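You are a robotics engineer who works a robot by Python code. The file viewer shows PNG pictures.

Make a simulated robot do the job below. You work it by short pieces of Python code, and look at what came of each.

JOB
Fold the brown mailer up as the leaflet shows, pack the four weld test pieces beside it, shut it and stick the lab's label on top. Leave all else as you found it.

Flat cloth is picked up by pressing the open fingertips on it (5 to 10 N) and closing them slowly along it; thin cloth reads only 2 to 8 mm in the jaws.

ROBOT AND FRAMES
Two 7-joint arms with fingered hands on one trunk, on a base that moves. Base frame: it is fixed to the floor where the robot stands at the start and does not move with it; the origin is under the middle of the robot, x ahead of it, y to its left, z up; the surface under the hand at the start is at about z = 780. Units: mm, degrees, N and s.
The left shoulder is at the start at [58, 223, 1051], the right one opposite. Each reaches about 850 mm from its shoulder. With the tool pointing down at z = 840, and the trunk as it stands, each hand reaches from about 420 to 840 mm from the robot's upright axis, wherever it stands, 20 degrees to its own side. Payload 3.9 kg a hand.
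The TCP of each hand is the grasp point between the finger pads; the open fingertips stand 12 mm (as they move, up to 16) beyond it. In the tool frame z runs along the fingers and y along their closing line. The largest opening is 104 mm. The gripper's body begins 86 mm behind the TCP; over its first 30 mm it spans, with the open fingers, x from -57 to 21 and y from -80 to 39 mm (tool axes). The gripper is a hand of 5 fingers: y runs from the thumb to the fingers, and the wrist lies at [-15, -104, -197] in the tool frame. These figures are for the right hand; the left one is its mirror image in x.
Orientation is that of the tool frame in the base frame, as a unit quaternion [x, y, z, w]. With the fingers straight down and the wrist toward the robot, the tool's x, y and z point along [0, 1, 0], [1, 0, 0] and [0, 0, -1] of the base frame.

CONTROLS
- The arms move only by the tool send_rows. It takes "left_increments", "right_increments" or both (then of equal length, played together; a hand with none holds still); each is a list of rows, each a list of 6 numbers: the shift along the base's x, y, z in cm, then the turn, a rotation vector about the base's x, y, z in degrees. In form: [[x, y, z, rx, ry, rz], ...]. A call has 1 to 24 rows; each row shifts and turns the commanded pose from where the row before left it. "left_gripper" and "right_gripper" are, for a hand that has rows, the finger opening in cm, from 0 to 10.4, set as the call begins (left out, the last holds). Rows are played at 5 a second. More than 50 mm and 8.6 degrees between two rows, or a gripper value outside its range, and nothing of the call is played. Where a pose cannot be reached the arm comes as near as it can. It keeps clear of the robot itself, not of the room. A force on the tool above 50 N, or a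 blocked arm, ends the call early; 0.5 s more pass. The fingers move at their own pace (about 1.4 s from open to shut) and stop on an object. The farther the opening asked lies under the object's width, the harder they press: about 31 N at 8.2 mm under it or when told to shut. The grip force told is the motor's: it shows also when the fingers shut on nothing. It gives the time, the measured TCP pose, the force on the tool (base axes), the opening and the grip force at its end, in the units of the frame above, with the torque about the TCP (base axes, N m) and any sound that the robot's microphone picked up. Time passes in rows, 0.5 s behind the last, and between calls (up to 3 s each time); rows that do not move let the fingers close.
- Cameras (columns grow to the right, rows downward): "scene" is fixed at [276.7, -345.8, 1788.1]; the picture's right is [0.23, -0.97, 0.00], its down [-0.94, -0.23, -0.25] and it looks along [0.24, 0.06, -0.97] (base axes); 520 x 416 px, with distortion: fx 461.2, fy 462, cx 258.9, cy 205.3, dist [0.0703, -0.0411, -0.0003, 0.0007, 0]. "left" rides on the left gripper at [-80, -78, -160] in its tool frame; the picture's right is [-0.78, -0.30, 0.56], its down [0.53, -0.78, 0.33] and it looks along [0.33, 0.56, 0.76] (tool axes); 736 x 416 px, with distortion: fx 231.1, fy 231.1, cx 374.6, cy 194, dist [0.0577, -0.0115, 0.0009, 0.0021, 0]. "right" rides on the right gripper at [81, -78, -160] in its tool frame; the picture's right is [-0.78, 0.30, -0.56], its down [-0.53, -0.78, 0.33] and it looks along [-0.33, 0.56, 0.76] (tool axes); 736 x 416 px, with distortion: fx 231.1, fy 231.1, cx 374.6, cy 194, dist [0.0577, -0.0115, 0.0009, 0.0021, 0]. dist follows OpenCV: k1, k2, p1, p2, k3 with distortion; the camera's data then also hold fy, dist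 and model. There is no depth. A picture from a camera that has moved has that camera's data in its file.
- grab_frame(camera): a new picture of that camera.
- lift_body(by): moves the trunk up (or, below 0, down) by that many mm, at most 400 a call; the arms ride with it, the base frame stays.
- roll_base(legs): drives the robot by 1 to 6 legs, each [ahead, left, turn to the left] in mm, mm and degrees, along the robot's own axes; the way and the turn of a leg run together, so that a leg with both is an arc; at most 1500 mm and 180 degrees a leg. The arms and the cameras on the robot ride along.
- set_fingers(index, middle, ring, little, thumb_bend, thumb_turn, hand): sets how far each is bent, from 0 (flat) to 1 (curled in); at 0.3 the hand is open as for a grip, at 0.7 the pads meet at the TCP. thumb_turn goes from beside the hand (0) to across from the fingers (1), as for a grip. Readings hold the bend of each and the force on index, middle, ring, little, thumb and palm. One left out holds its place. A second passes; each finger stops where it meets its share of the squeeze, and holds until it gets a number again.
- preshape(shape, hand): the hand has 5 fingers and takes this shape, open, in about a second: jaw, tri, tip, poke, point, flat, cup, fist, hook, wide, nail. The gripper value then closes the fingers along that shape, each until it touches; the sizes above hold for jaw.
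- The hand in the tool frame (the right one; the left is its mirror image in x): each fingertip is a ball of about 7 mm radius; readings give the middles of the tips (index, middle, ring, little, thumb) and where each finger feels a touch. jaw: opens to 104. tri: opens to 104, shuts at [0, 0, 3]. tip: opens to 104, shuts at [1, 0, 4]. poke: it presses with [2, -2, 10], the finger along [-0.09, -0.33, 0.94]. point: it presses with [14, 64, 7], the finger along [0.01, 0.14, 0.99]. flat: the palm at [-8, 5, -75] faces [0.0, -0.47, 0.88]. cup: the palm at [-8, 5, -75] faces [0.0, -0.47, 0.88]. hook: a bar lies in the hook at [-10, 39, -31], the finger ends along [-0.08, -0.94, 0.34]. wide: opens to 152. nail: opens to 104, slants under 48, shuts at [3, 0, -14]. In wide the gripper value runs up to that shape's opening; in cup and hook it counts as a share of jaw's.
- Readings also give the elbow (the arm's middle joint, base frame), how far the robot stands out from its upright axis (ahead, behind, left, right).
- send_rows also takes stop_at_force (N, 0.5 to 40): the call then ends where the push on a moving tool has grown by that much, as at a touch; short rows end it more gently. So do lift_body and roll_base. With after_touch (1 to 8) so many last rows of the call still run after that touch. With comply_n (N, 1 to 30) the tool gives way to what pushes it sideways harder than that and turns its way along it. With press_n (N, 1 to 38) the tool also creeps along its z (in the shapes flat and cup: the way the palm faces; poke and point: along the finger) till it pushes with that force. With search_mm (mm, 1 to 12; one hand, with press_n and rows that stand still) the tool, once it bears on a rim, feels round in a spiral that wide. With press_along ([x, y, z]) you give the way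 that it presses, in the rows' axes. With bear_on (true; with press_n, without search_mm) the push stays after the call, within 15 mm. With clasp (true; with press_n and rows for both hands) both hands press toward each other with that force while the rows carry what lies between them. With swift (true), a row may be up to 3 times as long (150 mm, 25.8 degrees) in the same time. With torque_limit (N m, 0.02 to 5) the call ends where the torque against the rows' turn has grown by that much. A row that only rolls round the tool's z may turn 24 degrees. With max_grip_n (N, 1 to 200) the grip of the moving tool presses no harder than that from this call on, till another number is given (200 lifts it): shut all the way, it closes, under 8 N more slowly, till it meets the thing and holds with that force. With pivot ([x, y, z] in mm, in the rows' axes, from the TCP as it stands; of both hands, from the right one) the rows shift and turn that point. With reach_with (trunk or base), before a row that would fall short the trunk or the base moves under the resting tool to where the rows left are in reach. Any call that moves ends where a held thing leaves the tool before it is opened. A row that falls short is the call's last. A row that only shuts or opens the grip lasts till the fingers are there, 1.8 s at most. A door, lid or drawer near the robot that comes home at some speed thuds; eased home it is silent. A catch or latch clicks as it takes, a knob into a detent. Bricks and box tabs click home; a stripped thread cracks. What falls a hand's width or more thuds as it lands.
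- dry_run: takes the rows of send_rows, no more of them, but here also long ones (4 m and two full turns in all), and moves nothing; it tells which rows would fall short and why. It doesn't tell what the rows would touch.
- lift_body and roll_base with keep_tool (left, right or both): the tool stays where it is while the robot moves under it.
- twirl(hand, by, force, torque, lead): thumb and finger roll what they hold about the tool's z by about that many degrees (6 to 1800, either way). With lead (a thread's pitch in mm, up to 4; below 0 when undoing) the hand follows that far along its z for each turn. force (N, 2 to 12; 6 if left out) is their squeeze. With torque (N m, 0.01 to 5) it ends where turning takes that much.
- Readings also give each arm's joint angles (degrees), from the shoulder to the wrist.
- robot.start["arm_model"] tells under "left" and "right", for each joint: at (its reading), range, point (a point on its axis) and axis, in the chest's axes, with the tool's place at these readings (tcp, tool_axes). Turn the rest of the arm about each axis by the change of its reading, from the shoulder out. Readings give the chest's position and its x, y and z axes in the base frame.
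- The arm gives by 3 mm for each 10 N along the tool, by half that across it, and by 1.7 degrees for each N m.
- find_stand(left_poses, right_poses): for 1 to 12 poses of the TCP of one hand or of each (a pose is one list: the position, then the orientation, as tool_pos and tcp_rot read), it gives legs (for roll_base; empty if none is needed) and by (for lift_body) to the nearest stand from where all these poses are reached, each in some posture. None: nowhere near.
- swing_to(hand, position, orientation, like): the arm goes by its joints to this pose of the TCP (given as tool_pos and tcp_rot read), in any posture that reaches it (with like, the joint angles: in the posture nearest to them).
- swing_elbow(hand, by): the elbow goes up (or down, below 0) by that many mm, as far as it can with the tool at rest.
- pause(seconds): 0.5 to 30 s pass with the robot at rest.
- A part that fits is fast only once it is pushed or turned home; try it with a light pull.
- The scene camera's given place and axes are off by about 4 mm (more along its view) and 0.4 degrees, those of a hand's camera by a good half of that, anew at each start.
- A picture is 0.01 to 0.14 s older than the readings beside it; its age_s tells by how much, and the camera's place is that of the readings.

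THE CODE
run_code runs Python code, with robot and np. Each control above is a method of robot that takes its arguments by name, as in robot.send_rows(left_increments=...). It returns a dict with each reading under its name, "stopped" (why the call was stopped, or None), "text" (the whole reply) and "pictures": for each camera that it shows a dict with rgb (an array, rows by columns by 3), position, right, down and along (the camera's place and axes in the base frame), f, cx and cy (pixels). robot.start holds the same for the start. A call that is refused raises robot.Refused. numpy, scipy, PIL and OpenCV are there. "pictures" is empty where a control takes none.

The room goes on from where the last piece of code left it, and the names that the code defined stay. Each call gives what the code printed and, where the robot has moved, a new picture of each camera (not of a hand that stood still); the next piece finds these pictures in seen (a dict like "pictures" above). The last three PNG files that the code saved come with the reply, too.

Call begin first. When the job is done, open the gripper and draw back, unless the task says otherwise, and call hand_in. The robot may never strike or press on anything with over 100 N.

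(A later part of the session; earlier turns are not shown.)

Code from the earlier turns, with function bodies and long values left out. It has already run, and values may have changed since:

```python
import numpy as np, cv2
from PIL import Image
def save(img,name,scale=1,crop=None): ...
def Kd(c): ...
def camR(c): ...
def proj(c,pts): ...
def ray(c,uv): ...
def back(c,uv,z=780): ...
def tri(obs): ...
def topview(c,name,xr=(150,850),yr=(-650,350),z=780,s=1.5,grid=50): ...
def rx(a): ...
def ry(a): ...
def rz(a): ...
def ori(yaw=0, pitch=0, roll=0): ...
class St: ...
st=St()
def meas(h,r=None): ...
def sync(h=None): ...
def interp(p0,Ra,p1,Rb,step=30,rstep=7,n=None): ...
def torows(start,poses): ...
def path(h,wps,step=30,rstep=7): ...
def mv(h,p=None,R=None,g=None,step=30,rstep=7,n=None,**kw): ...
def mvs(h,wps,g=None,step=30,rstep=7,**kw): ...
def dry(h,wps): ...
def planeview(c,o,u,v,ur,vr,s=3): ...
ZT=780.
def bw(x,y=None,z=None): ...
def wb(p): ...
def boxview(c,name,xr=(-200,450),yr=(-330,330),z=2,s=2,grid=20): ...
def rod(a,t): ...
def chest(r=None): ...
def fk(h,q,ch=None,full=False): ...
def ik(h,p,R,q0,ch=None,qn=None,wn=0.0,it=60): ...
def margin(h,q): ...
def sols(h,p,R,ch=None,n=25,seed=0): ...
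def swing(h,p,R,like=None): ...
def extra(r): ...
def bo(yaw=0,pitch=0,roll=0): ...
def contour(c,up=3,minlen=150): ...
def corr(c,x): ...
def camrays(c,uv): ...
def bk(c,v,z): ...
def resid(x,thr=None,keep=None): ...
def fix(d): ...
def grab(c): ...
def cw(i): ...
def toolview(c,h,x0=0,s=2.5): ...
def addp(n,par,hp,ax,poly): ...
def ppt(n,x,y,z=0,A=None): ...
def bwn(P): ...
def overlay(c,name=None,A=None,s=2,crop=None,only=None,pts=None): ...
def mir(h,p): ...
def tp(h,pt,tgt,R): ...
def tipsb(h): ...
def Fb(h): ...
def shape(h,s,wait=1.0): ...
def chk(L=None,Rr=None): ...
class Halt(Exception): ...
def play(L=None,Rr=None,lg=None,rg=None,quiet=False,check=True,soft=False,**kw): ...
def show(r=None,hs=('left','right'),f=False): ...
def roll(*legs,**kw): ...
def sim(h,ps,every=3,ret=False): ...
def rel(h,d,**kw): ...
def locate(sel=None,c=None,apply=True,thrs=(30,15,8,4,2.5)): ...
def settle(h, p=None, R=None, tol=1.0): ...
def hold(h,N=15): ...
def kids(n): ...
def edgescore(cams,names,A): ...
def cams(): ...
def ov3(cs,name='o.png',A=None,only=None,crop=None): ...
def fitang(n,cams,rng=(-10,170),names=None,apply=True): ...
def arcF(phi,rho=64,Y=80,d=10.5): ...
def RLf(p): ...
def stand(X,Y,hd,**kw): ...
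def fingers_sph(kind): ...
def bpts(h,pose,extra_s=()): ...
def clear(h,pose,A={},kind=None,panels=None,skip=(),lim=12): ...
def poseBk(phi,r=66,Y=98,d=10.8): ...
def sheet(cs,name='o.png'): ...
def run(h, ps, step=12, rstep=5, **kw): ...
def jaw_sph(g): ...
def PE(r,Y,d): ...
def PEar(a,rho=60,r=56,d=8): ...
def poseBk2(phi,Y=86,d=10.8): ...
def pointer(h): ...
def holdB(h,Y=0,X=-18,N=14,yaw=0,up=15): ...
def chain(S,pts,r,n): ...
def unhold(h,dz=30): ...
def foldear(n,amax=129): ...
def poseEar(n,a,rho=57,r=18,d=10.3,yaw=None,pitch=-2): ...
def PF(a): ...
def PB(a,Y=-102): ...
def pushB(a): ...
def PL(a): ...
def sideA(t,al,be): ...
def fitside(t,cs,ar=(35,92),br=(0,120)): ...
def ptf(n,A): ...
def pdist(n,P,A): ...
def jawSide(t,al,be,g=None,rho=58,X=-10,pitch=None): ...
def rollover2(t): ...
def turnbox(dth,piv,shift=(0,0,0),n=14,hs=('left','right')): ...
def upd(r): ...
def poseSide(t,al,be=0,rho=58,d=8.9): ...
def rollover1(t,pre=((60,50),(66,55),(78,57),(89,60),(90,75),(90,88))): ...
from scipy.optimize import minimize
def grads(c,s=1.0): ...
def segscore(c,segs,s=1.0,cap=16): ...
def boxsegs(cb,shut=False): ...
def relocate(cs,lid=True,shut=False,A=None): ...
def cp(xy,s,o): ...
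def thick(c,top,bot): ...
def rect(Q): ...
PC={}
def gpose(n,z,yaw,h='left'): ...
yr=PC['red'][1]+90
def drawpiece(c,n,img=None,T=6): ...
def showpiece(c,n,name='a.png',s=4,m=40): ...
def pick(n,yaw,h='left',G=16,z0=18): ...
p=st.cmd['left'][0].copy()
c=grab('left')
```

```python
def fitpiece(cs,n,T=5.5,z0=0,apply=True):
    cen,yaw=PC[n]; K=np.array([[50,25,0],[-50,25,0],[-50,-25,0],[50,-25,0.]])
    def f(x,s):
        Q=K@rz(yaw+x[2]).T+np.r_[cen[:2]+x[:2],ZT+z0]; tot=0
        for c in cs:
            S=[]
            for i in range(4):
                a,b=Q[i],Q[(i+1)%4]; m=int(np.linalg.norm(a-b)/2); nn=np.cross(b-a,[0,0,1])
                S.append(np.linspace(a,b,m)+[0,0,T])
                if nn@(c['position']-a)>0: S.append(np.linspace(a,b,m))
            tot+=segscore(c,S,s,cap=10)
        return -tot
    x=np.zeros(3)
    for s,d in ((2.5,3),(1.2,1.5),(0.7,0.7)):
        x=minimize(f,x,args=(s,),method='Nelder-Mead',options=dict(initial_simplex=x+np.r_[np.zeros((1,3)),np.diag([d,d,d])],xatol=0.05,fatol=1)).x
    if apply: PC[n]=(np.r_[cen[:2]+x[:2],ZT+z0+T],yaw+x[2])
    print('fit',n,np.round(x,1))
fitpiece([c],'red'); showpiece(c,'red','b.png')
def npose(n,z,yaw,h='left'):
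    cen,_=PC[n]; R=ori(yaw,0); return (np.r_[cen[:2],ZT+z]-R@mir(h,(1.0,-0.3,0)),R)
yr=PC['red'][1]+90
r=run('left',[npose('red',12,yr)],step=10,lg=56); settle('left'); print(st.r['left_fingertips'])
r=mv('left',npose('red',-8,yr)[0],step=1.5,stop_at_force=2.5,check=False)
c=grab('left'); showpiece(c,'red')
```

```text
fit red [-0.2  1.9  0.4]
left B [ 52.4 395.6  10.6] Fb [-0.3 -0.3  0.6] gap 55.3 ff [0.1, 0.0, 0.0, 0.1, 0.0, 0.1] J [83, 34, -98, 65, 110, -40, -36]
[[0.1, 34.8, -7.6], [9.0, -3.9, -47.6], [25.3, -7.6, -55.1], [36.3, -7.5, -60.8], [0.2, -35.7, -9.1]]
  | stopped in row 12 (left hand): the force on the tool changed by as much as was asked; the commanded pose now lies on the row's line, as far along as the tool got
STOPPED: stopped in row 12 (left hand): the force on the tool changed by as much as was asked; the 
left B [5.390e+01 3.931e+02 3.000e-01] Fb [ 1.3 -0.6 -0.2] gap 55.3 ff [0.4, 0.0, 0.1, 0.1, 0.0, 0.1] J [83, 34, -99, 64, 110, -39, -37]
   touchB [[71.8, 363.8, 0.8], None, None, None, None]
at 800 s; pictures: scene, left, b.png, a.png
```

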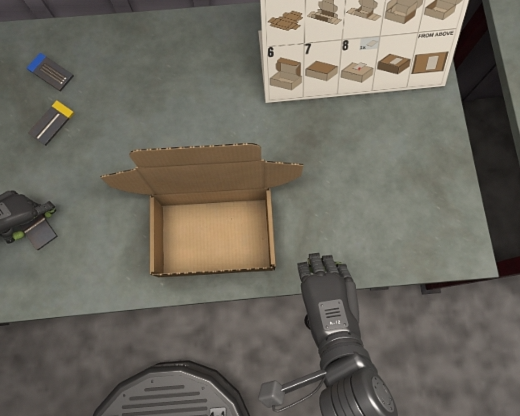

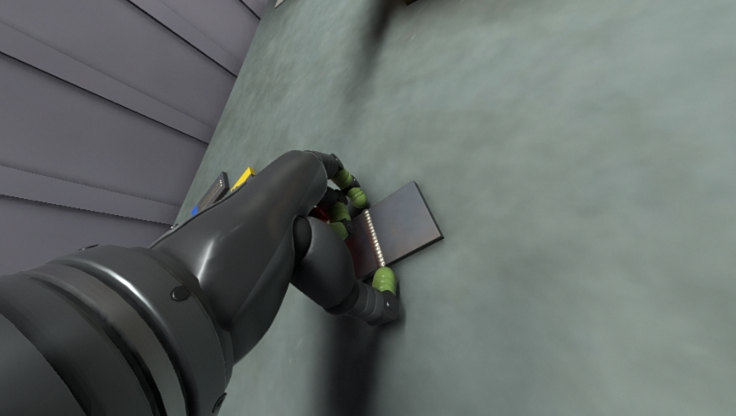

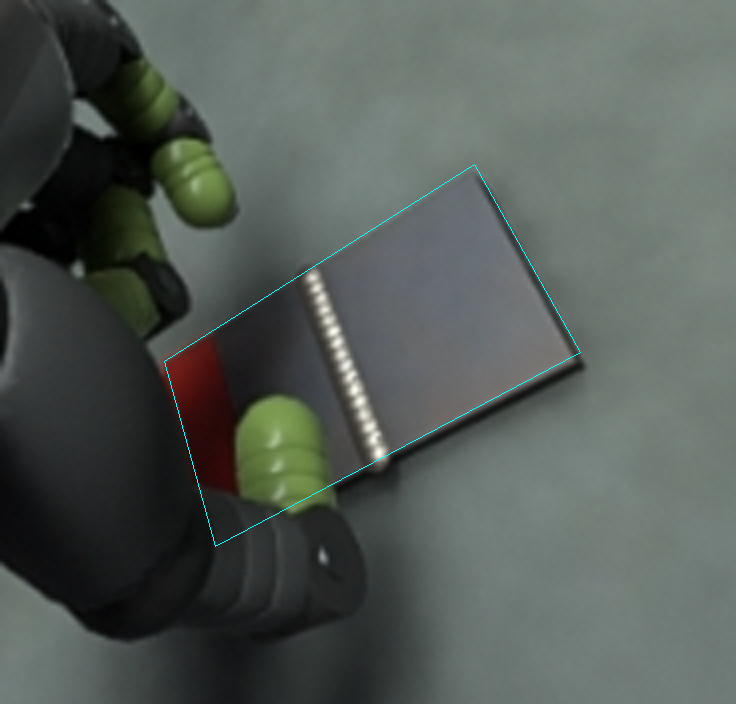

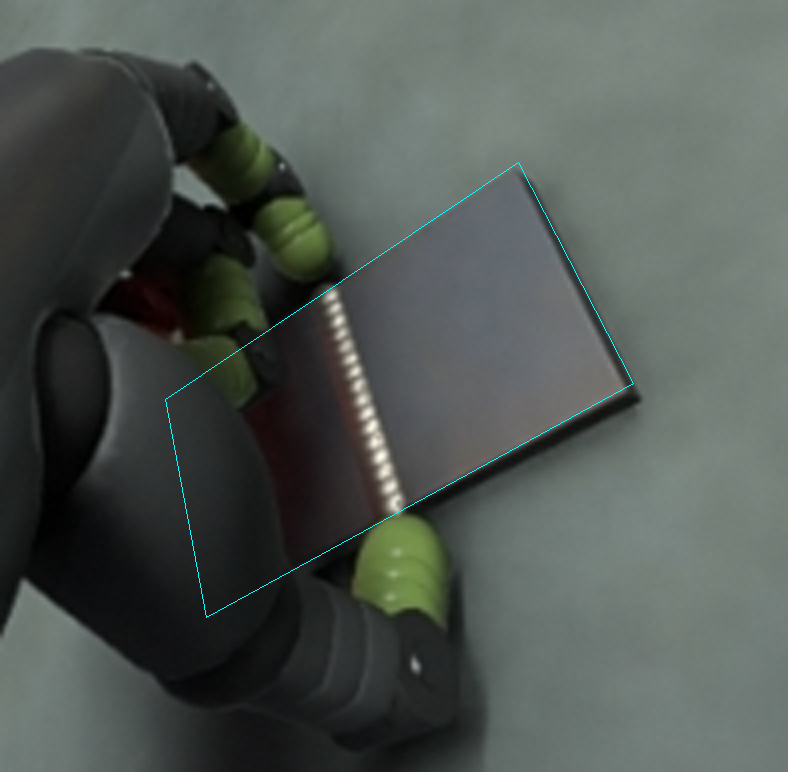

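```python
def tips(h='left'):
    T=tipsb(h); print('  tips z',np.round(T[[0,4],2],1),'dist',round(np.linalg.norm(T[0]-T[4]),1))
p,R=st.cmd['left']
r=mv('left',p,ori(yr,1.0),n=4,press_n=4,check=False,soft=True,press_along=[0,0,-1]); tips()
r=mv('left',n=6,g=50,max_grip_n=10,press_n=4,check=False,soft=True,press_along=[0,0,-1]); tips()
r=mv('left',n=4,press_n=4,check=False,soft=True,press_along=[0,0,-1]); tips()
r=mv('left',n=8,g=0,max_grip_n=10,press_n=4,check=False,soft=True,press_along=[0,0,-1]); tips()
r=mv('left',n=4,press_n=4,check=False,soft=True,press_along=[0,0,-1]); tips()
sync('left'); p,R=st.cmd['left']
r=mv('left',p+[0,0,16],step=4,check=False,soft=True); tips()
upd(robot.pause(seconds=1.5)); show(st.r,('left',)); tips()
c=grab('left'); save(c['rgb'],'a.png',4,(290,150,520,340))
```

```text
left B [5.36e+01 3.93e+02 3.00e-01] Fb [-0.6 -0.2  5. ] gap 55.8 ff [0.0, 0.0, 0.0, 0.0, 5.5, 0.0] J [82, 34, -98, 63, 111, -40, -39]
   touchB [None, None, None, None, [38.0, 422.4, 0.2]]
  tips z [8.2 9.1] dist 70.5
left B [ 54.7 393.1  -3.1] Fb [-1.   1.7  2.1] gap 51.4 ff [5.5, 0.0, 0.1, 0.0, 8.3, 0.0] J [82, 33, -98, 62, 111, -39, -39]
   touchB [[68.8, 372.6, 7.2], None, None, None, [40.4, 415.1, 6.6]]
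  tips z [8.4 8.7] dist 60.0
left B [ 54.5 392.8  -3.4] Fb [0.9 0.1 3.6] gap 51.3 ff [3.2, 0.1, 0.0, 0.1, 6.1, 0.1] J [82, 34, -98, 62, 111, -39, -39]
   touchB [[68.3, 372.0, 6.8], None, None, None, [41.3, 414.8, 5.4]]
  tips z [9.3 9.3] dist 61.7
left B [ 53.2 393.1  -5.2] Fb [-1.5  0.6  4.7] gap 50.0 ff [8.0, 0.1, 0.0, 0.0, 10.5, 0.0] J [81, 33, -98, 62, 111, -39, -39]
   touchB [[66.7, 372.3, 6.7], None, None, None, [39.1, 414.9, 4.4]]
  tips z [7.3 7.1] dist 59.8
left B [ 53.1 393.1  -5.2] Fb [-0.2  0.8  3.1] gap 50.0 ff [8.0, 0.1, 0.0, 0.0, 10.0, 0.0] J [81, 33, -98, 62, 111, -39, -39]
   touchB [[66.3, 371.8, 6.7], None, None, None, [38.3, 415.5, 5.0]]
  tips z [7.2 7.1] dist 59.8
left B [ 52.9 391.    8.4] Fb [-0.6 -0.3 -3.2] gap 50.6 ff [6.1, 0.0, 0.0, 0.0, 6.0, 0.0] J [83, 34, -98, 64, 110, -40, -37]
   touchB [[66.0, 370.2, 20.5], None, None, None, [37.4, 411.4, 21.1]]
  tips z [20.8 20.7] dist 59.8
left B [ 53.1 391.4   8.6] Fb [-0.2 -0.2 -2.7] gap 50.8 ff [6.6, 0.1, 0.0, 0.0, 6.8, 0.1] J [83, 34, -98, 64, 110, -40, -37]
   touchB [[66.8, 370.9, 19.9], None, None, None, [38.5, 411.7, 22.0]]
  tips z [20.9 21. ] dist 60.7
at 812 s; pictures: scene, left, a.png
```

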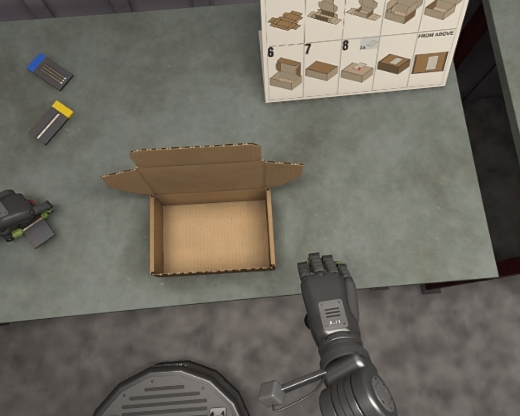

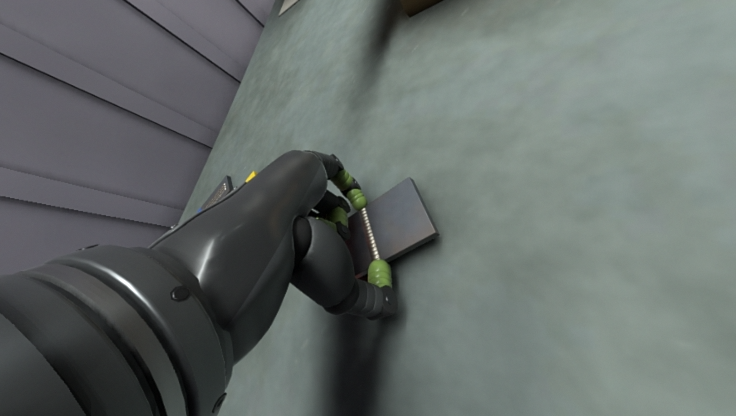

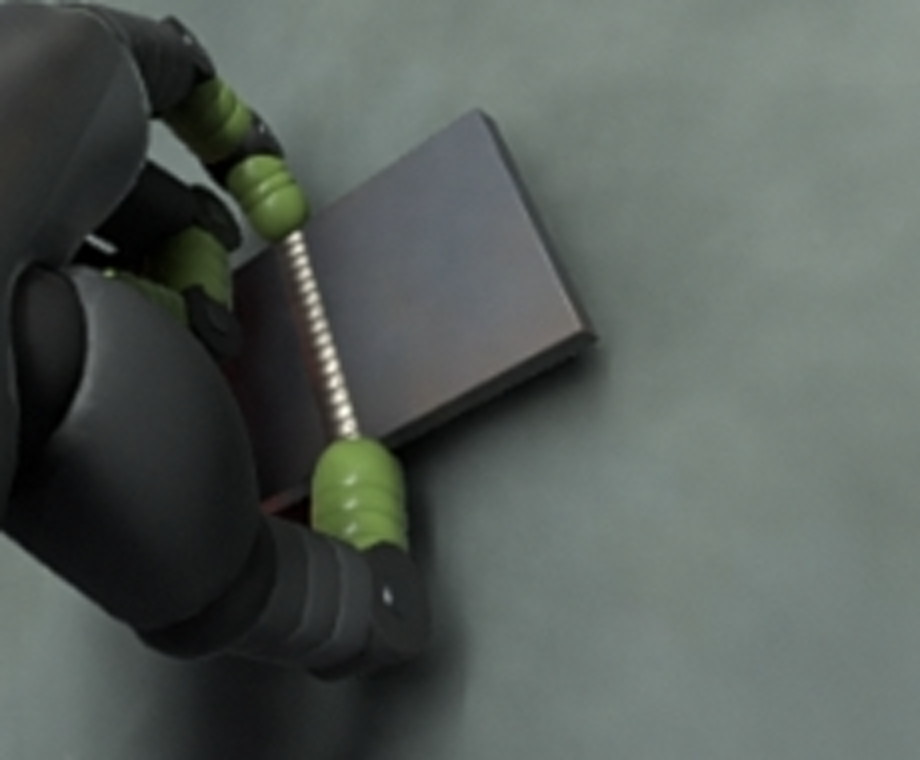

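```python
c0=c
r=mv('left',n=3,g=0,max_grip_n=14,check=False,soft=True); tips()
stand(-520,70,0,keep_tool='left'); show(); tips()
r=run('left',[(bw(-5,290,14),bo(-90,1))],step=15,rstep=4); tips()
c=grab('left'); save(c['rgb'],'a.png',4,(290,150,520,340))
L=path('left',[(bw(-5,290,118),None),(bw(-5,-38,118),None),(bw(-5,-38,0),None)],30,7); print(chk(L,None))
```

```text
left B [ 53.1 391.3   8.6] Fb [ 0.3  0.1 -3.4] gap 50.8 ff [8.7, 0.0, 0.0, 0.0, 8.9, 0.0] J [83, 34, -98, 64, 110, -40, -37]
   touchB [[66.7, 369.6, 19.8], None, None, None, [38.4, 411.2, 19.9]]
  tips z [20.5 20.9] dist 58.7
  | stopped in leg 1: the held thing left the tool; the commanded pose is now the measured one
robot [-169.1, -164.6, 17.4] [-555.  210.    0.] stopped in leg 1: the held thing left the tool; the commanded pose is now the measured one
STOPPED: stopped in leg 1: the held thing left the tool; the commanded pose is now the measured one
left B [ 52.1 392.4  11.5] Fb [-0.6  0.1  0.6] gap 0.0 ff [0.1, 0.0, 0.0, 0.0, 0.1, 0.0] J [82, 37, -96, 65, 110, -41, -39]
right B [-131.5 -189.9  238. ] Fb [ 0.1 -0.   0.4] gap 45.7 ff [0.0, 0.0, 0.1, 0.0, 0.0, 0.0] J [48, 105, -40, 127, 74, -40, 35]
  tips z [25.  26.6] dist 13.6
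left B [ -5.7 290.4  13.2] Fb [-0.3  0.1  0.4] gap 0.0 ff [0.0, 0.0, 0.0, 0.0, 0.0, 0.0] J [80, 27, -91, 64, 117, -58, -66]
  tips z [27. 28.] dist 10.2
DRY: left hand would fall short: row 15, 18, 19 (row 15: joint 2 at its end (1 is at the shoulder); short by 30.0 mm and 0.0 degrees; the last pose is in reach with the trunk moved by -200.0 mm; with reach_with the robot looks for a place from which the rows are in reach)
left fingertips at the last pose, as now bent (base frame): [[425.0, -246.0, 794.0], [436.0, -236.0, 838.0], [451.0, -228.0, 846.0], [462.0, -225.0, 851.0], [425.0, -235.0, 795.0]]
False
at 817 s; pictures: scene, right, left, a.png
```

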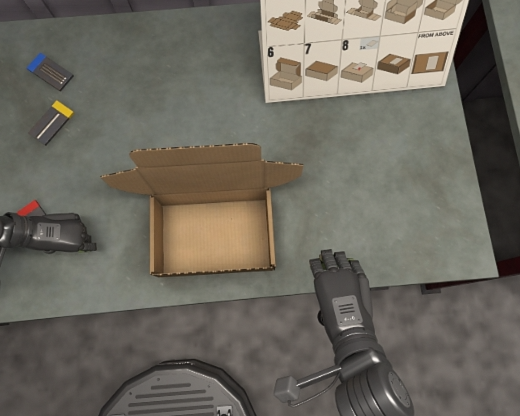

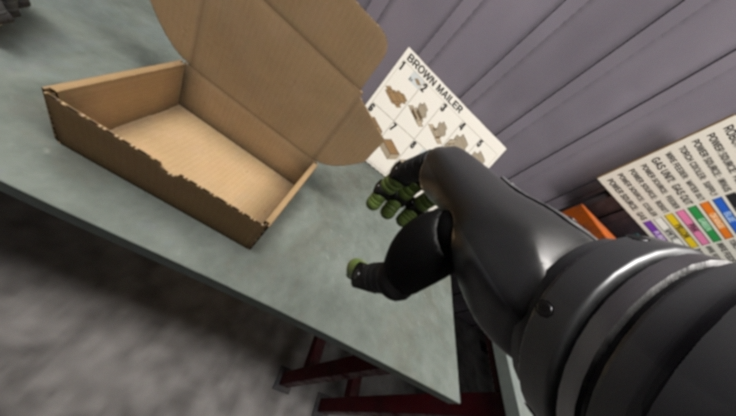

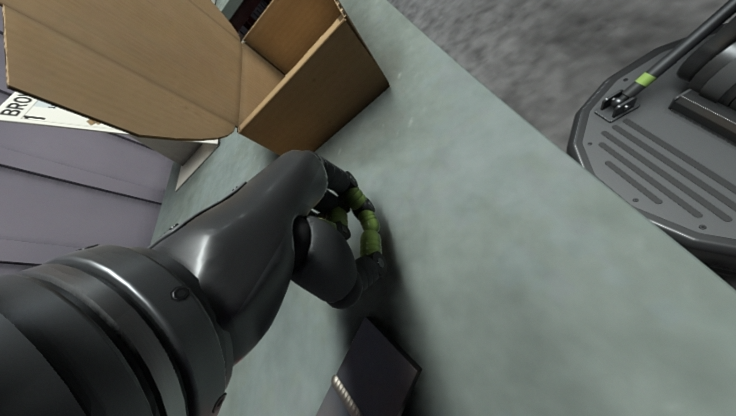

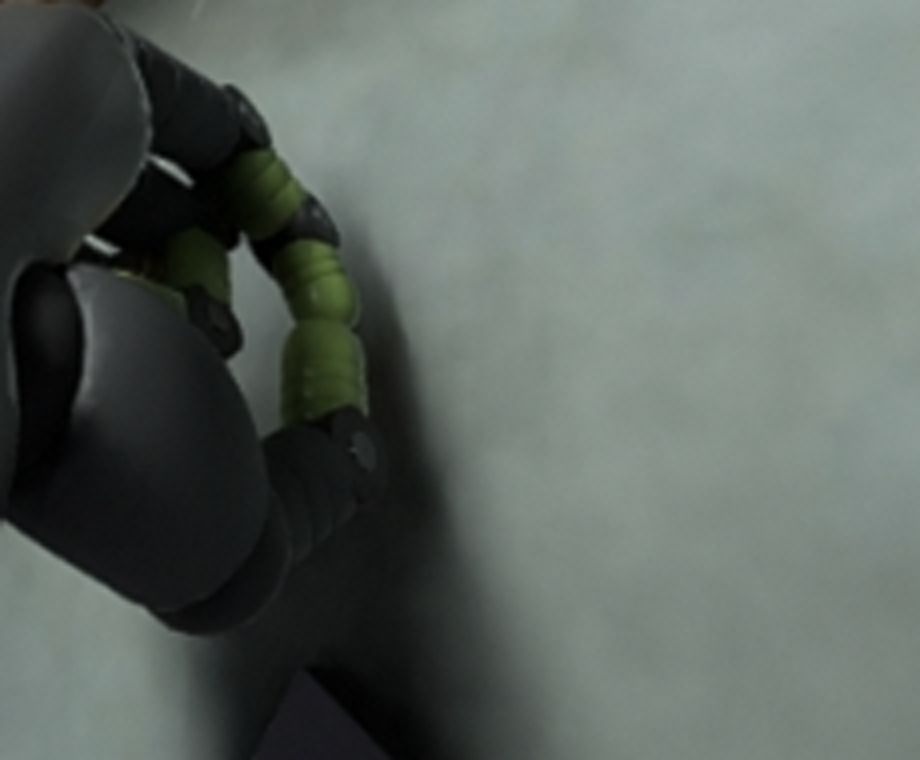

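```python
r=run('left',[(bw(-5,330,80),bo(-70,0))],step=20,lg=60)
r=run('left',[(bw(0,400,90),bo(-55,0))],step=20)
stand(-510,70,0,keep_tool='left'); show()
shape('left','jaw',0.5); r=mv('left',n=3,g=68,max_grip_n=10,quiet=True)
r=run('left',[gpose('red',55,yr)],step=20); settle('left')
cs=cams(); fitpiece([cs[2]],'red'); showpiece(cs[2],'red')
L=path('left',[(bw(-5,290,118),bo(-90,0)),(bw(-5,-38,118),None),(bw(-5,-38,0),None)],30,7); print(chk(L,None))
```

```text
left B [ -5.2 330.2  80.8] Fb [-0.  -0.5 -0.2] gap 60.1 ff [0.0, 0.0, 0.0, 0.1, 0.0, 0.1] J [90, 39, -96, 81, 110, -49, -37]
left B [  0.8 399.4  90.9] Fb [-0.9  0.3 -0.6] gap 60.1 ff [0.0, 0.0, 0.0, 0.0, 0.0, 0.0] J [92, 48, -97, 86, 103, -46, -24]
robot [-88.5, -288.5, 17.0] [-513.   68.    0.] None
left B [ -1.1 396.5  91. ] Fb [0.8 0.3 0. ] gap 60.1 ff [0.1, 0.0, 0.1, 0.0, 0.0, 0.0] J [89, 66, -95, 87, 114, -52, -45]
right B [ -88.7 -332.7  239.4] Fb [ 0.7 -0.8  0.7] gap 45.7 ff [0.0, 0.0, 0.0, 0.0, 0.0, 0.0] J [48, 106, -40, 127, 75, -40, 35]
left B [ 51.6 391.9  53.7] Fb [1.  0.3 0.2] gap 67.5 ff [0.0, 0.0, 0.1, 0.1, 0.1, 0.1] J [84, 56, -92, 71, 117, -51, -52]
fit red [ 5.6 -4.6 -0. ]
True
at 830 s; pictures: scene, right, left, a.png
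```

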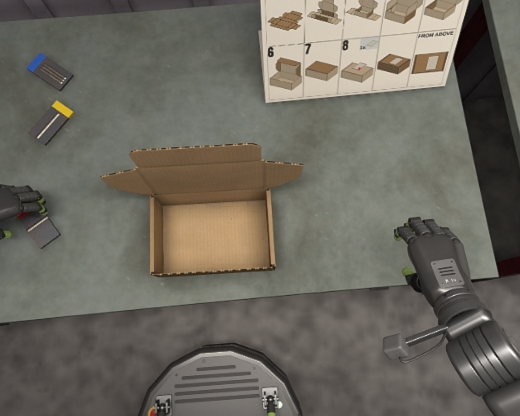

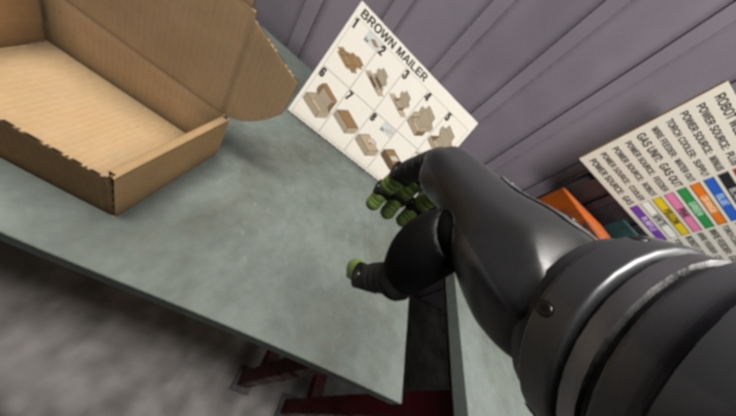

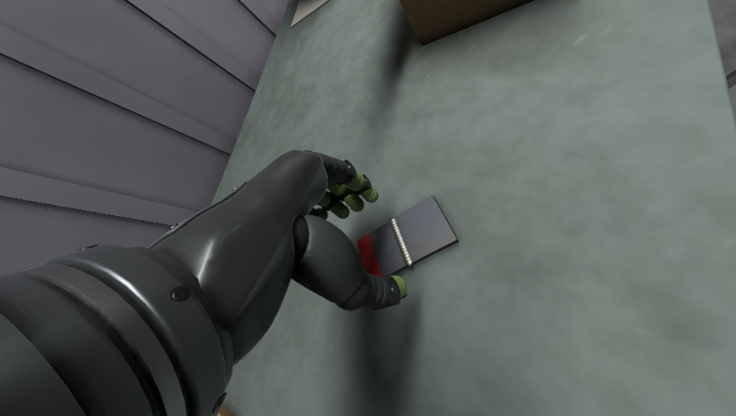

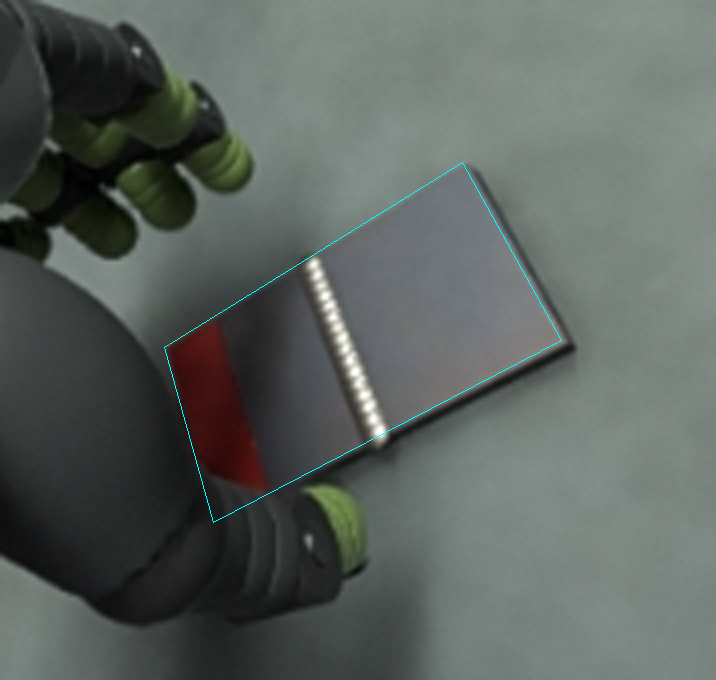

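```python
DN=dict(check=False,soft=True,press_along=[0,0,-1])
def stat(h='left',tag=''):
    r=st.r; T=tipsb(h); tc=r[h+'_touch']; p,R=meas(h)
    tt=[None if (t is None or isinstance(t,str)) else np.round(t,1).tolist() for t in tc]
    print(tag,'z%.1f'%(p[2]-ZT),'Fz',r[h+'_force'][2],'gap',r[h+'_finger_gap'],'ff',r[h+'_finger forces'][:5],'tipz',np.round(T[[0,1,2,4],2],1),'tipy',[r[h+'_fingertips'][i][1] for i in (0,1,2,4)],'touch',tt)
cen,yw=PC['red']; PC['red']=(cen+rz(yw)@np.array([1.2,0,0]),yw); yr=yw+90
p,R=gpose('red',17,yr); R=ori(yr,1.5)
run('left',[(p,R)],step=10,lg=62,quiet=True); settle('left')
r=mv('left',p-[0,0,10],step=1.5,stop_at_force=2.5,check=False,quiet=True); stat()
r=mv('left',n=6,press_n=10,quiet=True,**DN); stat(tag='press')
r=mv('left',n=10,g=0,max_grip_n=12,press_n=10,quiet=True,**DN); stat(tag='shut')
r=mv('left',n=5,press_n=8,quiet=True,**DN); stat(tag='press')
sync('left'); p,R=st.cmd['left']
r=mv('left',p+[0,0,10],step=3,check=False,soft=True,quiet=True); stat(tag='lift')
for i in range(5):
    upd(robot.pause(seconds=3)); stat(tag=str(i))
c=grab('left'); save(c['rgb'],'a.png',4,(290,150,520,340))
```

```text
| stopped in row 5 (left hand): the force on the tool changed by as much as was asked; the commanded pose now lies on the row's line, as far along as the tool got
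STOPPED: stopped in row 5 (left hand): the force on the tool changed by as much as was asked; the c
left B [ 53.8 385.6  12.5] Fb [ 0.3 -0.5  0.9] gap 62.1 ff [0.0, 0.1, 0.0, 0.1, 0.0, 0.0] J [79, 54, -92, 69, 119, -46, -56]
Traceback (most recent call last):
  File "code105", line 9, in <module>
    r=mv('left',p-[0,0,10],step=1.5,stop_at_force=2.5,check=False,quiet=True); stat()
                                                                               ~~~~^^
  File "code105", line 3, in stat
    r=st.r; T=tipsb(h); tc=r[h+'_touch']; p,R=meas(h)
                           ~^^^^^^^^^^^^
KeyError: 'left_touch'
at 834 s; pictures: scene, left
```

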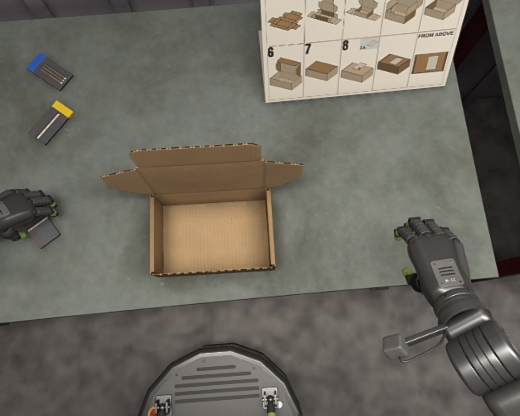

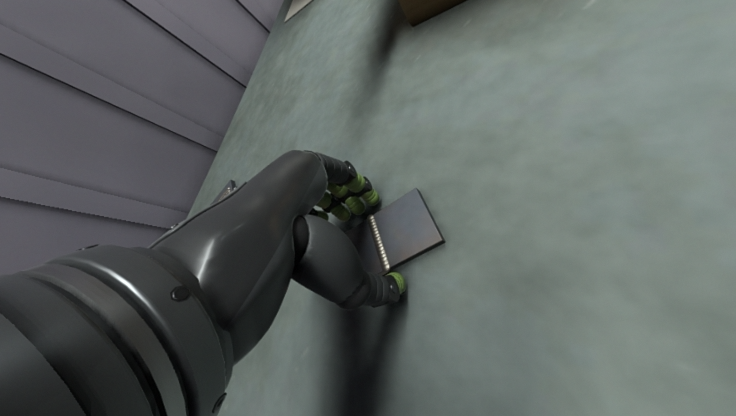

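```python
def stat(h='left',tag=''):
    r=st.r; T=tipsb(h); tc=r.get(h+'_touch',[]); p,R=meas(h)
    tt=[None if (t is None or isinstance(t,str)) else np.round(t,1).tolist() for t in tc]
    print(tag,'z%.1f'%(p[2]-ZT),'Fz',r[h+'_force'][2],'gap',r[h+'_finger_gap'],'ff',r[h+'_finger forces'][:5],'tipz',np.round(T[[0,1,2,4],2],1),'tipy',[r[h+'_fingertips'][i][1] for i in (0,1,2,4)],'touch',tt)
r=mv('left',n=6,press_n=10,quiet=True,**DN); stat(tag='press')
r=mv('left',n=10,g=0,max_grip_n=12,press_n=10,quiet=True,**DN); stat(tag='shut')
r=mv('left',n=5,press_n=8,quiet=True,**DN); stat(tag='press')
sync('left'); p,R=st.cmd['left']
r=mv('left',p+[0,0,10],step=3,check=False,soft=True,quiet=True); stat(tag='lift')
for i in range(5):
    upd(robot.pause(seconds=3)); stat(tag=str(i))
c=grab('left'); save(c['rgb'],'a.png',4,(290,150,520,340))
```

```text
press z12.3 Fz 10.1 gap 64.0 ff [0.1, 0.0, 0.0, 0.0, 9.9] tipz [ 9.2  9.1 12.4  8.8] tipy [37.7, 37.9, 39.8, -39.4] touch [None, None, None, None, [-4.0, -44.3, 12.4]]
shut z12.2 Fz 10.2 gap 42.3 ff [6.0, 2.2, 1.3, 0.0, 20.2] tipz [ 8.8  9.7 12.4  8.8] tipy [25.1, 24.2, 22.9, -35.2] touch [[-6.0, 20.0, 4.6], [11.3, 20.6, 3.6], [26.8, 19.4, 4.0], None, [-2.0, -34.6, 6.6]]
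press z12.4 Fz 6.9 gap 42.3 ff [6.2, 2.5, 1.9, 0.1, 17.8] tipz [ 9.1 10.  12.8  8.9] tipy [25.1, 24.2, 21.9, -35.2] touch [[-5.9, 19.6, 4.5], [10.9, 19.9, 4.2], [26.7, 20.1, 4.0], None, [-1.5, -34.1, 6.5]]
  off cmd left [-0.2 -1.2 -3.9] 0.6
lift z18.5 Fz 0.0 gap 38.8 ff [7.4, 4.8, 0.0, 0.0, 9.7] tipz [15.4 15.2 18.9 14.1] tipy [24.5, 26.0, 20.6, -29.7] touch [[-8.1, 23.6, 11.2], [12.4, 24.0, 11.0], None, None, [0.4, -24.4, 4.6]]
0 z18.6 Fz -0.6 gap 38.4 ff [7.5, 5.1, 0.0, 0.0, 10.5] tipz [15.5 15.3 19.  14.2] tipy [24.5, 26.0, 20.6, -29.7] touch [[-8.9, 25.1, 11.3], [11.9, 25.4, 11.3], None, None, [0.4, -25.1, 4.0]]
1 z18.7 Fz 0.1 gap 38.5 ff [7.4, 5.0, 0.1, 0.0, 10.2] tipz [15.6 15.3 20.2 14.4] tipy [24.5, 26.0, 19.1, -30.2] touch [[-8.4, 24.7, 10.9], [12.0, 25.3, 10.4], None, None, [-0.9, -25.4, 4.6]]
2 z18.7 Fz 0.7 gap 38.5 ff [7.4, 4.9, 0.0, 0.0, 10.1] tipz [15.6 15.3 20.2 14.4] tipy [24.5, 26.0, 19.1, -30.2] touch [[-9.2, 24.9, 11.3], [11.8, 24.6, 10.9], None, None, [-1.0, -24.7, 3.4]]
3 z18.7 Fz 0.9 gap 38.5 ff [7.5, 5.0, 0.0, 0.0, 10.0] tipz [15.6 15.3 20.2 14.4] tipy [24.5, 26.0, 19.1, -30.2] touch [[-8.1, 25.4, 10.9], [12.2, 25.2, 11.7], None, None, [-1.0, -25.9, 4.5]]
4 z18.7 Fz 0.3 gap 38.7 ff [7.6, 4.9, 0.0, 0.0, 10.1] tipz [15.6 15.3 20.2 14.4] tipy [24.5, 26.0, 19.1, -30.2] touch [[-9.4, 24.3, 11.1], [11.5, 25.3, 10.5], None, None, [-1.0, -24.7, 3.6]]
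at 857 s; pictures: scene, left, a.png
```

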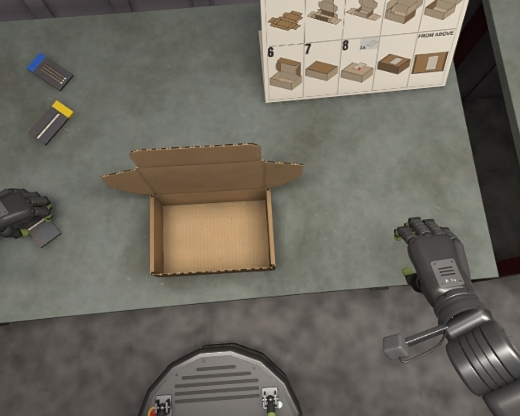

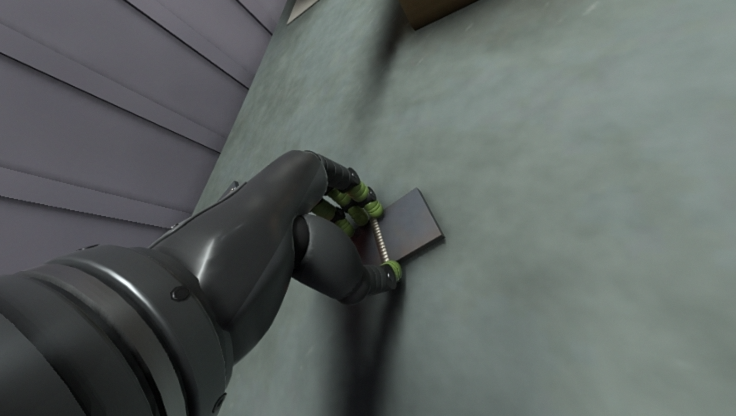

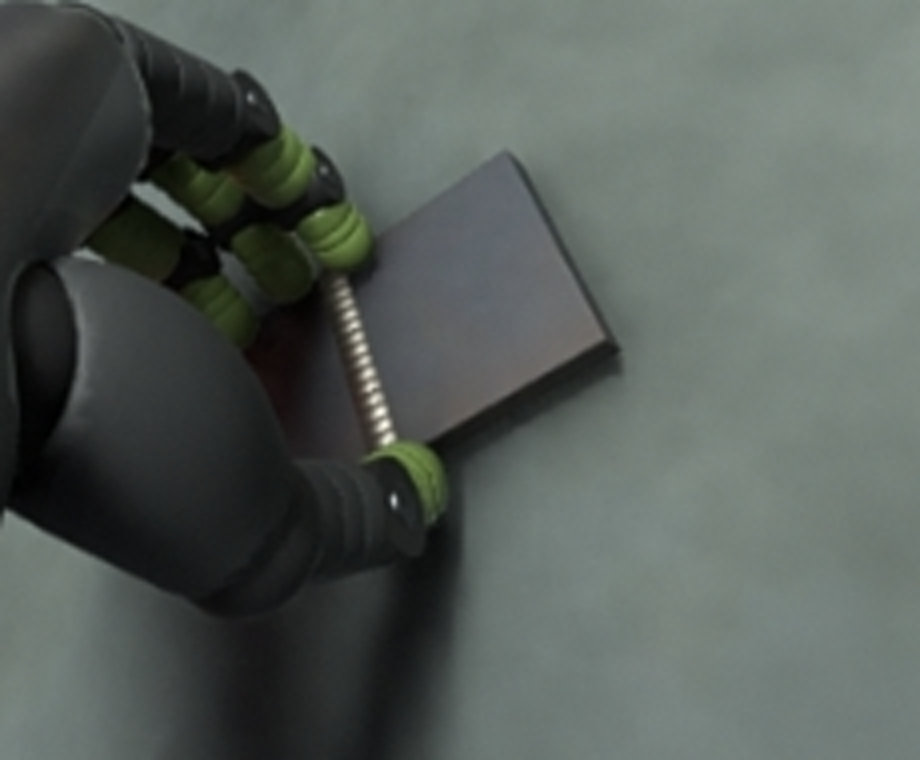

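```python
p,R=st.cmd['left']
r=mv('left',np.r_[p[:2],ZT+12.5],step=1.5,check=False,soft=True,quiet=True); stat()
r=mv('left',n=6,g=64,check=False,soft=True,quiet=True)
r=run('left',[(np.r_[p[:2],ZT+60],ori(yr,0))],step=10); 
c=grab('left'); fitpiece([c],'red',T=7.5); showpiece(c,'red','b.png'); cA=c
shape('left','wide',0.5)
for g in (104,112,120):
    r=mv('left',n=5,g=g,quiet=True); print(g,st.r['left_fingertips'],st.r['left_bend'],st.r['left_finger_gap'])
yl=PC['red'][1]+180
r=run('left',[gpose('red',55,yl)],step=20,lg=112); settle('left')
c=grab('left'); fitpiece([c,cA],'red',T=7.5); showpiece(c,'red')
```

```text
off cmd left [ 2.  -0.6  4.4] 1.4
 z16.9 Fz 13.3 gap 38.8 ff [14.2, 6.4, 0.0, 0.0, 12.4] tipz [14.6 15.3 18.9 12.4] tipy [22.4, 25.8, 19.1, -30.2] touch [[-6.6, 22.3, 9.9], [12.4, 23.5, 10.0], None, None, [-1.5, -25.5, 4.5]]
  off cmd left [ 2.5 -1.6  4.7] 1.5
left B [ 53.5 383.3  55.4] Fb [-0.3 -0.2  0. ] gap 64.4 ff [0.1, 0.0, 0.1, 0.0, 0.0, 0.0] J [83, 55, -91, 72, 116, -51, -50]
  off cmd left [ 1.4 -3.2 -4.6] 0.8
fit red [ 1.  -0.   2.2]
  off cmd left [ 1.5 -3.3 -5. ] 0.7
104 [[-6.5, 58.8, 2.5], [11.3, 58.8, 3.8], [27.1, 59.9, -0.2], [42.7, 57.1, -18.4], [0.1, -58.9, 1.5]] [0.3, 0.3, 0.3, 0.3, 0.34, 0.97] 98.6
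  off cmd left [ 1.5 -3.3 -5. ] 0.7
112 [[-5.3, 63.6, 0.7], [10.1, 63.2, 2.1], [27.1, 63.8, -1.5], [42.6, 60.1, -21.8], [0.1, -63.2, 0.6]] [0.29, 0.28, 0.28, 0.27, 0.38, 0.97] 111.2
  off cmd left [ 1.5 -3.3 -5. ] 0.7
120 [[-5.9, 66.6, -1.9], [11.4, 67.1, -2.0], [28.2, 67.1, -4.4], [42.2, 62.3, -23.3], [0.3, -67.6, -3.2]] [0.27, 0.26, 0.25, 0.23, 0.05, 0.98] 120.3
left B [ 60.  382.6  49.9] Fb [-0.3 -0.   0.6] gap 112.8 ff [0.1, 0.0, 0.0, 0.1, 0.0, 0.1] J [90, 49, -102, 94, 47, -73, 94]
  off cmd left [ 2.6 -1.3 -5.1] 0.9
fit red [ 1.1 -2.  -0.2]
at 879 s; pictures: scene, left, b.png, a.png
```

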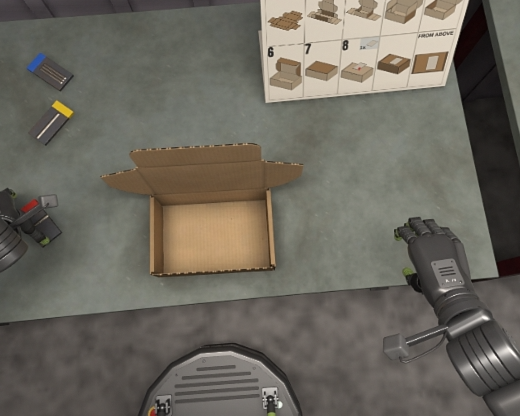

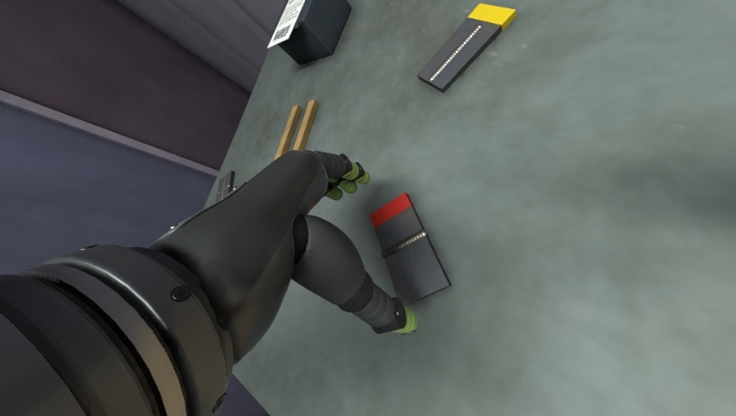

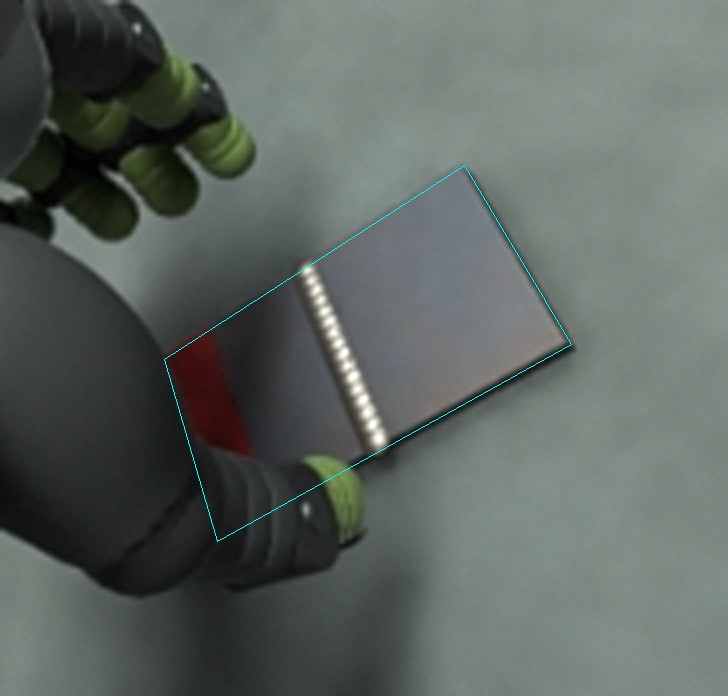

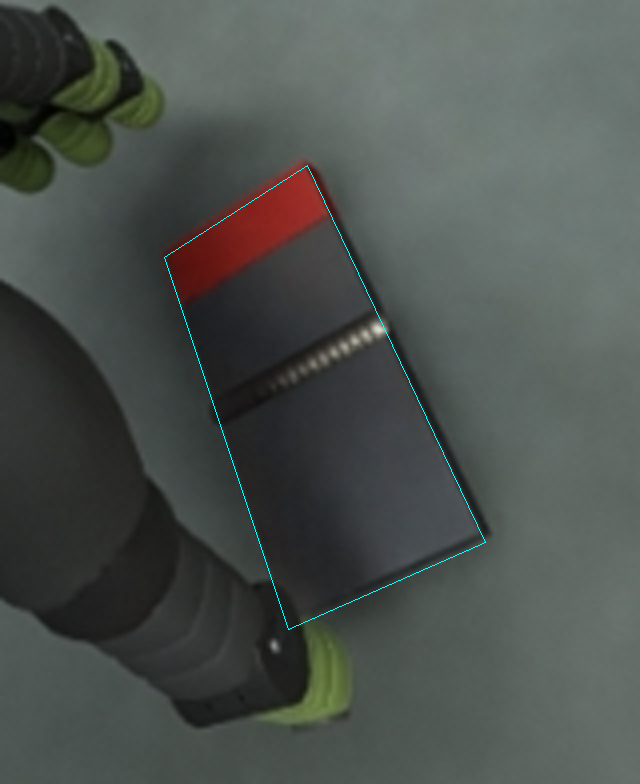

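```python
def fitpiece(cs,n,T=7.5,z0=0,apply=True):
    cen,yaw=PC[n]; K=np.array([[50,25,0],[-50,25,0],[-50,-25,0],[50,-25,0.]])
    def f(x,s):
        Q=K@rz(yaw+x[2]).T+np.r_[cen[:2]+x[:2],ZT+z0]; tot=0
        for c in cs:
            S=[]
            for i in range(4):
                a,b=Q[i],Q[(i+1)%4]; m=int(np.linalg.norm(a-b)/2); nn=np.cross(b-a,[0,0,1])
                S.append(np.linspace(a,b,m)+([0,0,0.3] if nn@(c['position']-a)>0 else [0,0,T]))
            tot+=segscore(c,S,s,cap=14)
        return -tot
    x=np.zeros(3)
    for s,d in ((3,3),(1.5,1.5),(0.8,0.7)):
        x=minimize(f,x,args=(s,),method='Nelder-Mead',options=dict(initial_simplex=x+np.r_[np.zeros((1,3)),np.diag([d,d,d])],xatol=0.05,fatol=1)).x
    if apply: PC[n]=(np.r_[cen[:2]+x[:2],ZT+z0+T],yaw+x[2])
    print('fit',n,np.round(x,1))
fitpiece([c],'red'); showpiece(c,'red','b.png')
yl=PC['red'][1]+180
p,R=gpose('red',16,yl); R=ori(yl,0.5)
run('left',[(p,R)],step=10,quiet=True); settle('left')
r=mv('left',p-[0,0,12],step=1.5,stop_at_force=2.5,check=False,quiet=True); stat()
r=mv('left',n=5,press_n=5,quiet=True,**DN); stat(tag='press')
r=mv('left',n=8,g=0,max_grip_n=12,press_n=5,quiet=True,**DN); stat(tag='shut')
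r=mv('left',n=5,press_n=5,quiet=True,**DN); stat(tag='press')
sync('left'); p,R=st.cmd['left']
r=mv('left',p+[0,0,9],step=3,check=False,soft=True,quiet=True); stat(tag='lift')
for i in range(5):
    upd(robot.pause(seconds=3)); stat(tag=str(i))
c=grab('left'); save(c['rgb'],'a.png',4,(290,150,520,360))
```

```text
fit red [1.2 0.5 0.4]
  | stopped in row 8 (left hand): the force on the tool changed by as much as was asked; the commanded pose now lies on the row's line, as far along as the tool got
STOPPED: stopped in row 8 (left hand): the force on the tool changed by as much as was asked; the c
left B [ 62.9 383.2   9.4] Fb [-1.3  0.6  1.2] gap 111.9 ff [0.0, 1.6, 0.0, 0.0, 0.0, 0.1] J [85, 46, -103, 89, 43, -70, 97]
   touchB [None, [108.8, 432.0, 0.8], None, None, None]
 z9.4 Fz 1.2 gap 111.9 ff [0.0, 1.6, 0.0, 0.0, 0.0] tipz [10.   8.7 11.4  8.4] tipy [62.3, 62.6, 63.7, -63.4] touch [None, [9.7, 66.2, 9.5], None, None, None]
press z8.4 Fz 4.7 gap 112.9 ff [0.1, 3.6, 0.1, 0.0, 0.9] tipz [ 9.3  8.5 10.6  7.1] tipy [62.3, 63.5, 63.7, -63.4] touch [None, [10.5, 66.5, 9.1], None, None, [0.6, -64.1, 7.2]]
shut z10.4 Fz 6.5 gap 98.6 ff [6.2, 2.5, 2.8, 0.0, 11.3] tipz [ 7.9  8.7 11.7  8.3] tipy [54.4, 58.3, 53.2, -58.1] touch [[-5.9, 49.3, 1.7], [9.8, 61.8, 11.5], [27.8, 48.9, 1.6], None, [0.4, -51.4, 2.2]]
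press z11.9 Fz 6.1 gap 95.9 ff [8.1, 5.6, 1.9, 0.0, 10.5] tipz [ 8.2  8.8 12.5  9.1] tipy [53.1, 57.9, 54.5, -57.9] touch [[-5.7, 48.4, 1.8], [10.0, 59.5, 10.9], [28.2, 49.0, 1.6], None, [0.3, -52.1, 1.4]]
lift z18.9 Fz 6.9 gap 91.5 ff [5.1, 0.0, 0.0, 0.0, 8.5] tipz [14.6 14.7 18.  13.5] tipy [47.6, 53.2, 51.3, -48.3] touch [[-6.2, 42.0, 4.8], None, None, None, [0.2, -48.6, 10.3]]
0 z20.6 Fz 7.7 gap 87.0 ff [6.0, 0.2, 0.0, 0.0, 9.3] tipz [17.  16.9 19.6 16. ] tipy [46.3, 49.0, 50.7, -45.0] touch [[-5.7, 41.0, 5.7], None, None, None, [-1.5, -49.8, 11.4]]
1 z20.6 Fz 7.1 gap 87.0 ff [5.9, 0.3, 0.0, 0.0, 9.3] tipz [17.  16.9 19.6 16. ] tipy [46.3, 49.0, 50.7, -45.0] touch [[-5.5, 40.6, 4.9], None, None, None, [-1.7, -49.7, 11.2]]
2 z20.6 Fz 7.6 gap 87.0 ff [6.0, 0.2, 0.1, 0.0, 9.3] tipz [17.  16.9 19.6 16. ] tipy [46.3, 49.0, 50.7, -45.0] touch [[-6.0, 40.8, 5.2], None, None, None, [-1.2, -49.9, 11.4]]
3 z20.6 Fz 7.0 gap 87.0 ff [5.9, 0.2, 0.0, 0.0, 9.4] tipz [17.  16.9 19.6 16. ] tipy [46.3, 49.0, 50.7, -45.0] touch [[-5.9, 41.1, 4.6], None, None, None, [-1.3, -50.3, 10.4]]
4 z20.6 Fz 8.2 gap 87.0 ff [5.9, 0.2, 0.0, 0.0, 9.3] tipz [17.  16.9 19.6 16. ] tipy [46.3, 49.0, 50.7, -45.0] touch [[-6.4, 41.1, 5.3], None, None, None, [-1.2, -50.3, 11.4]]
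at 904 s; pictures: scene, left, b.png, a.png
```

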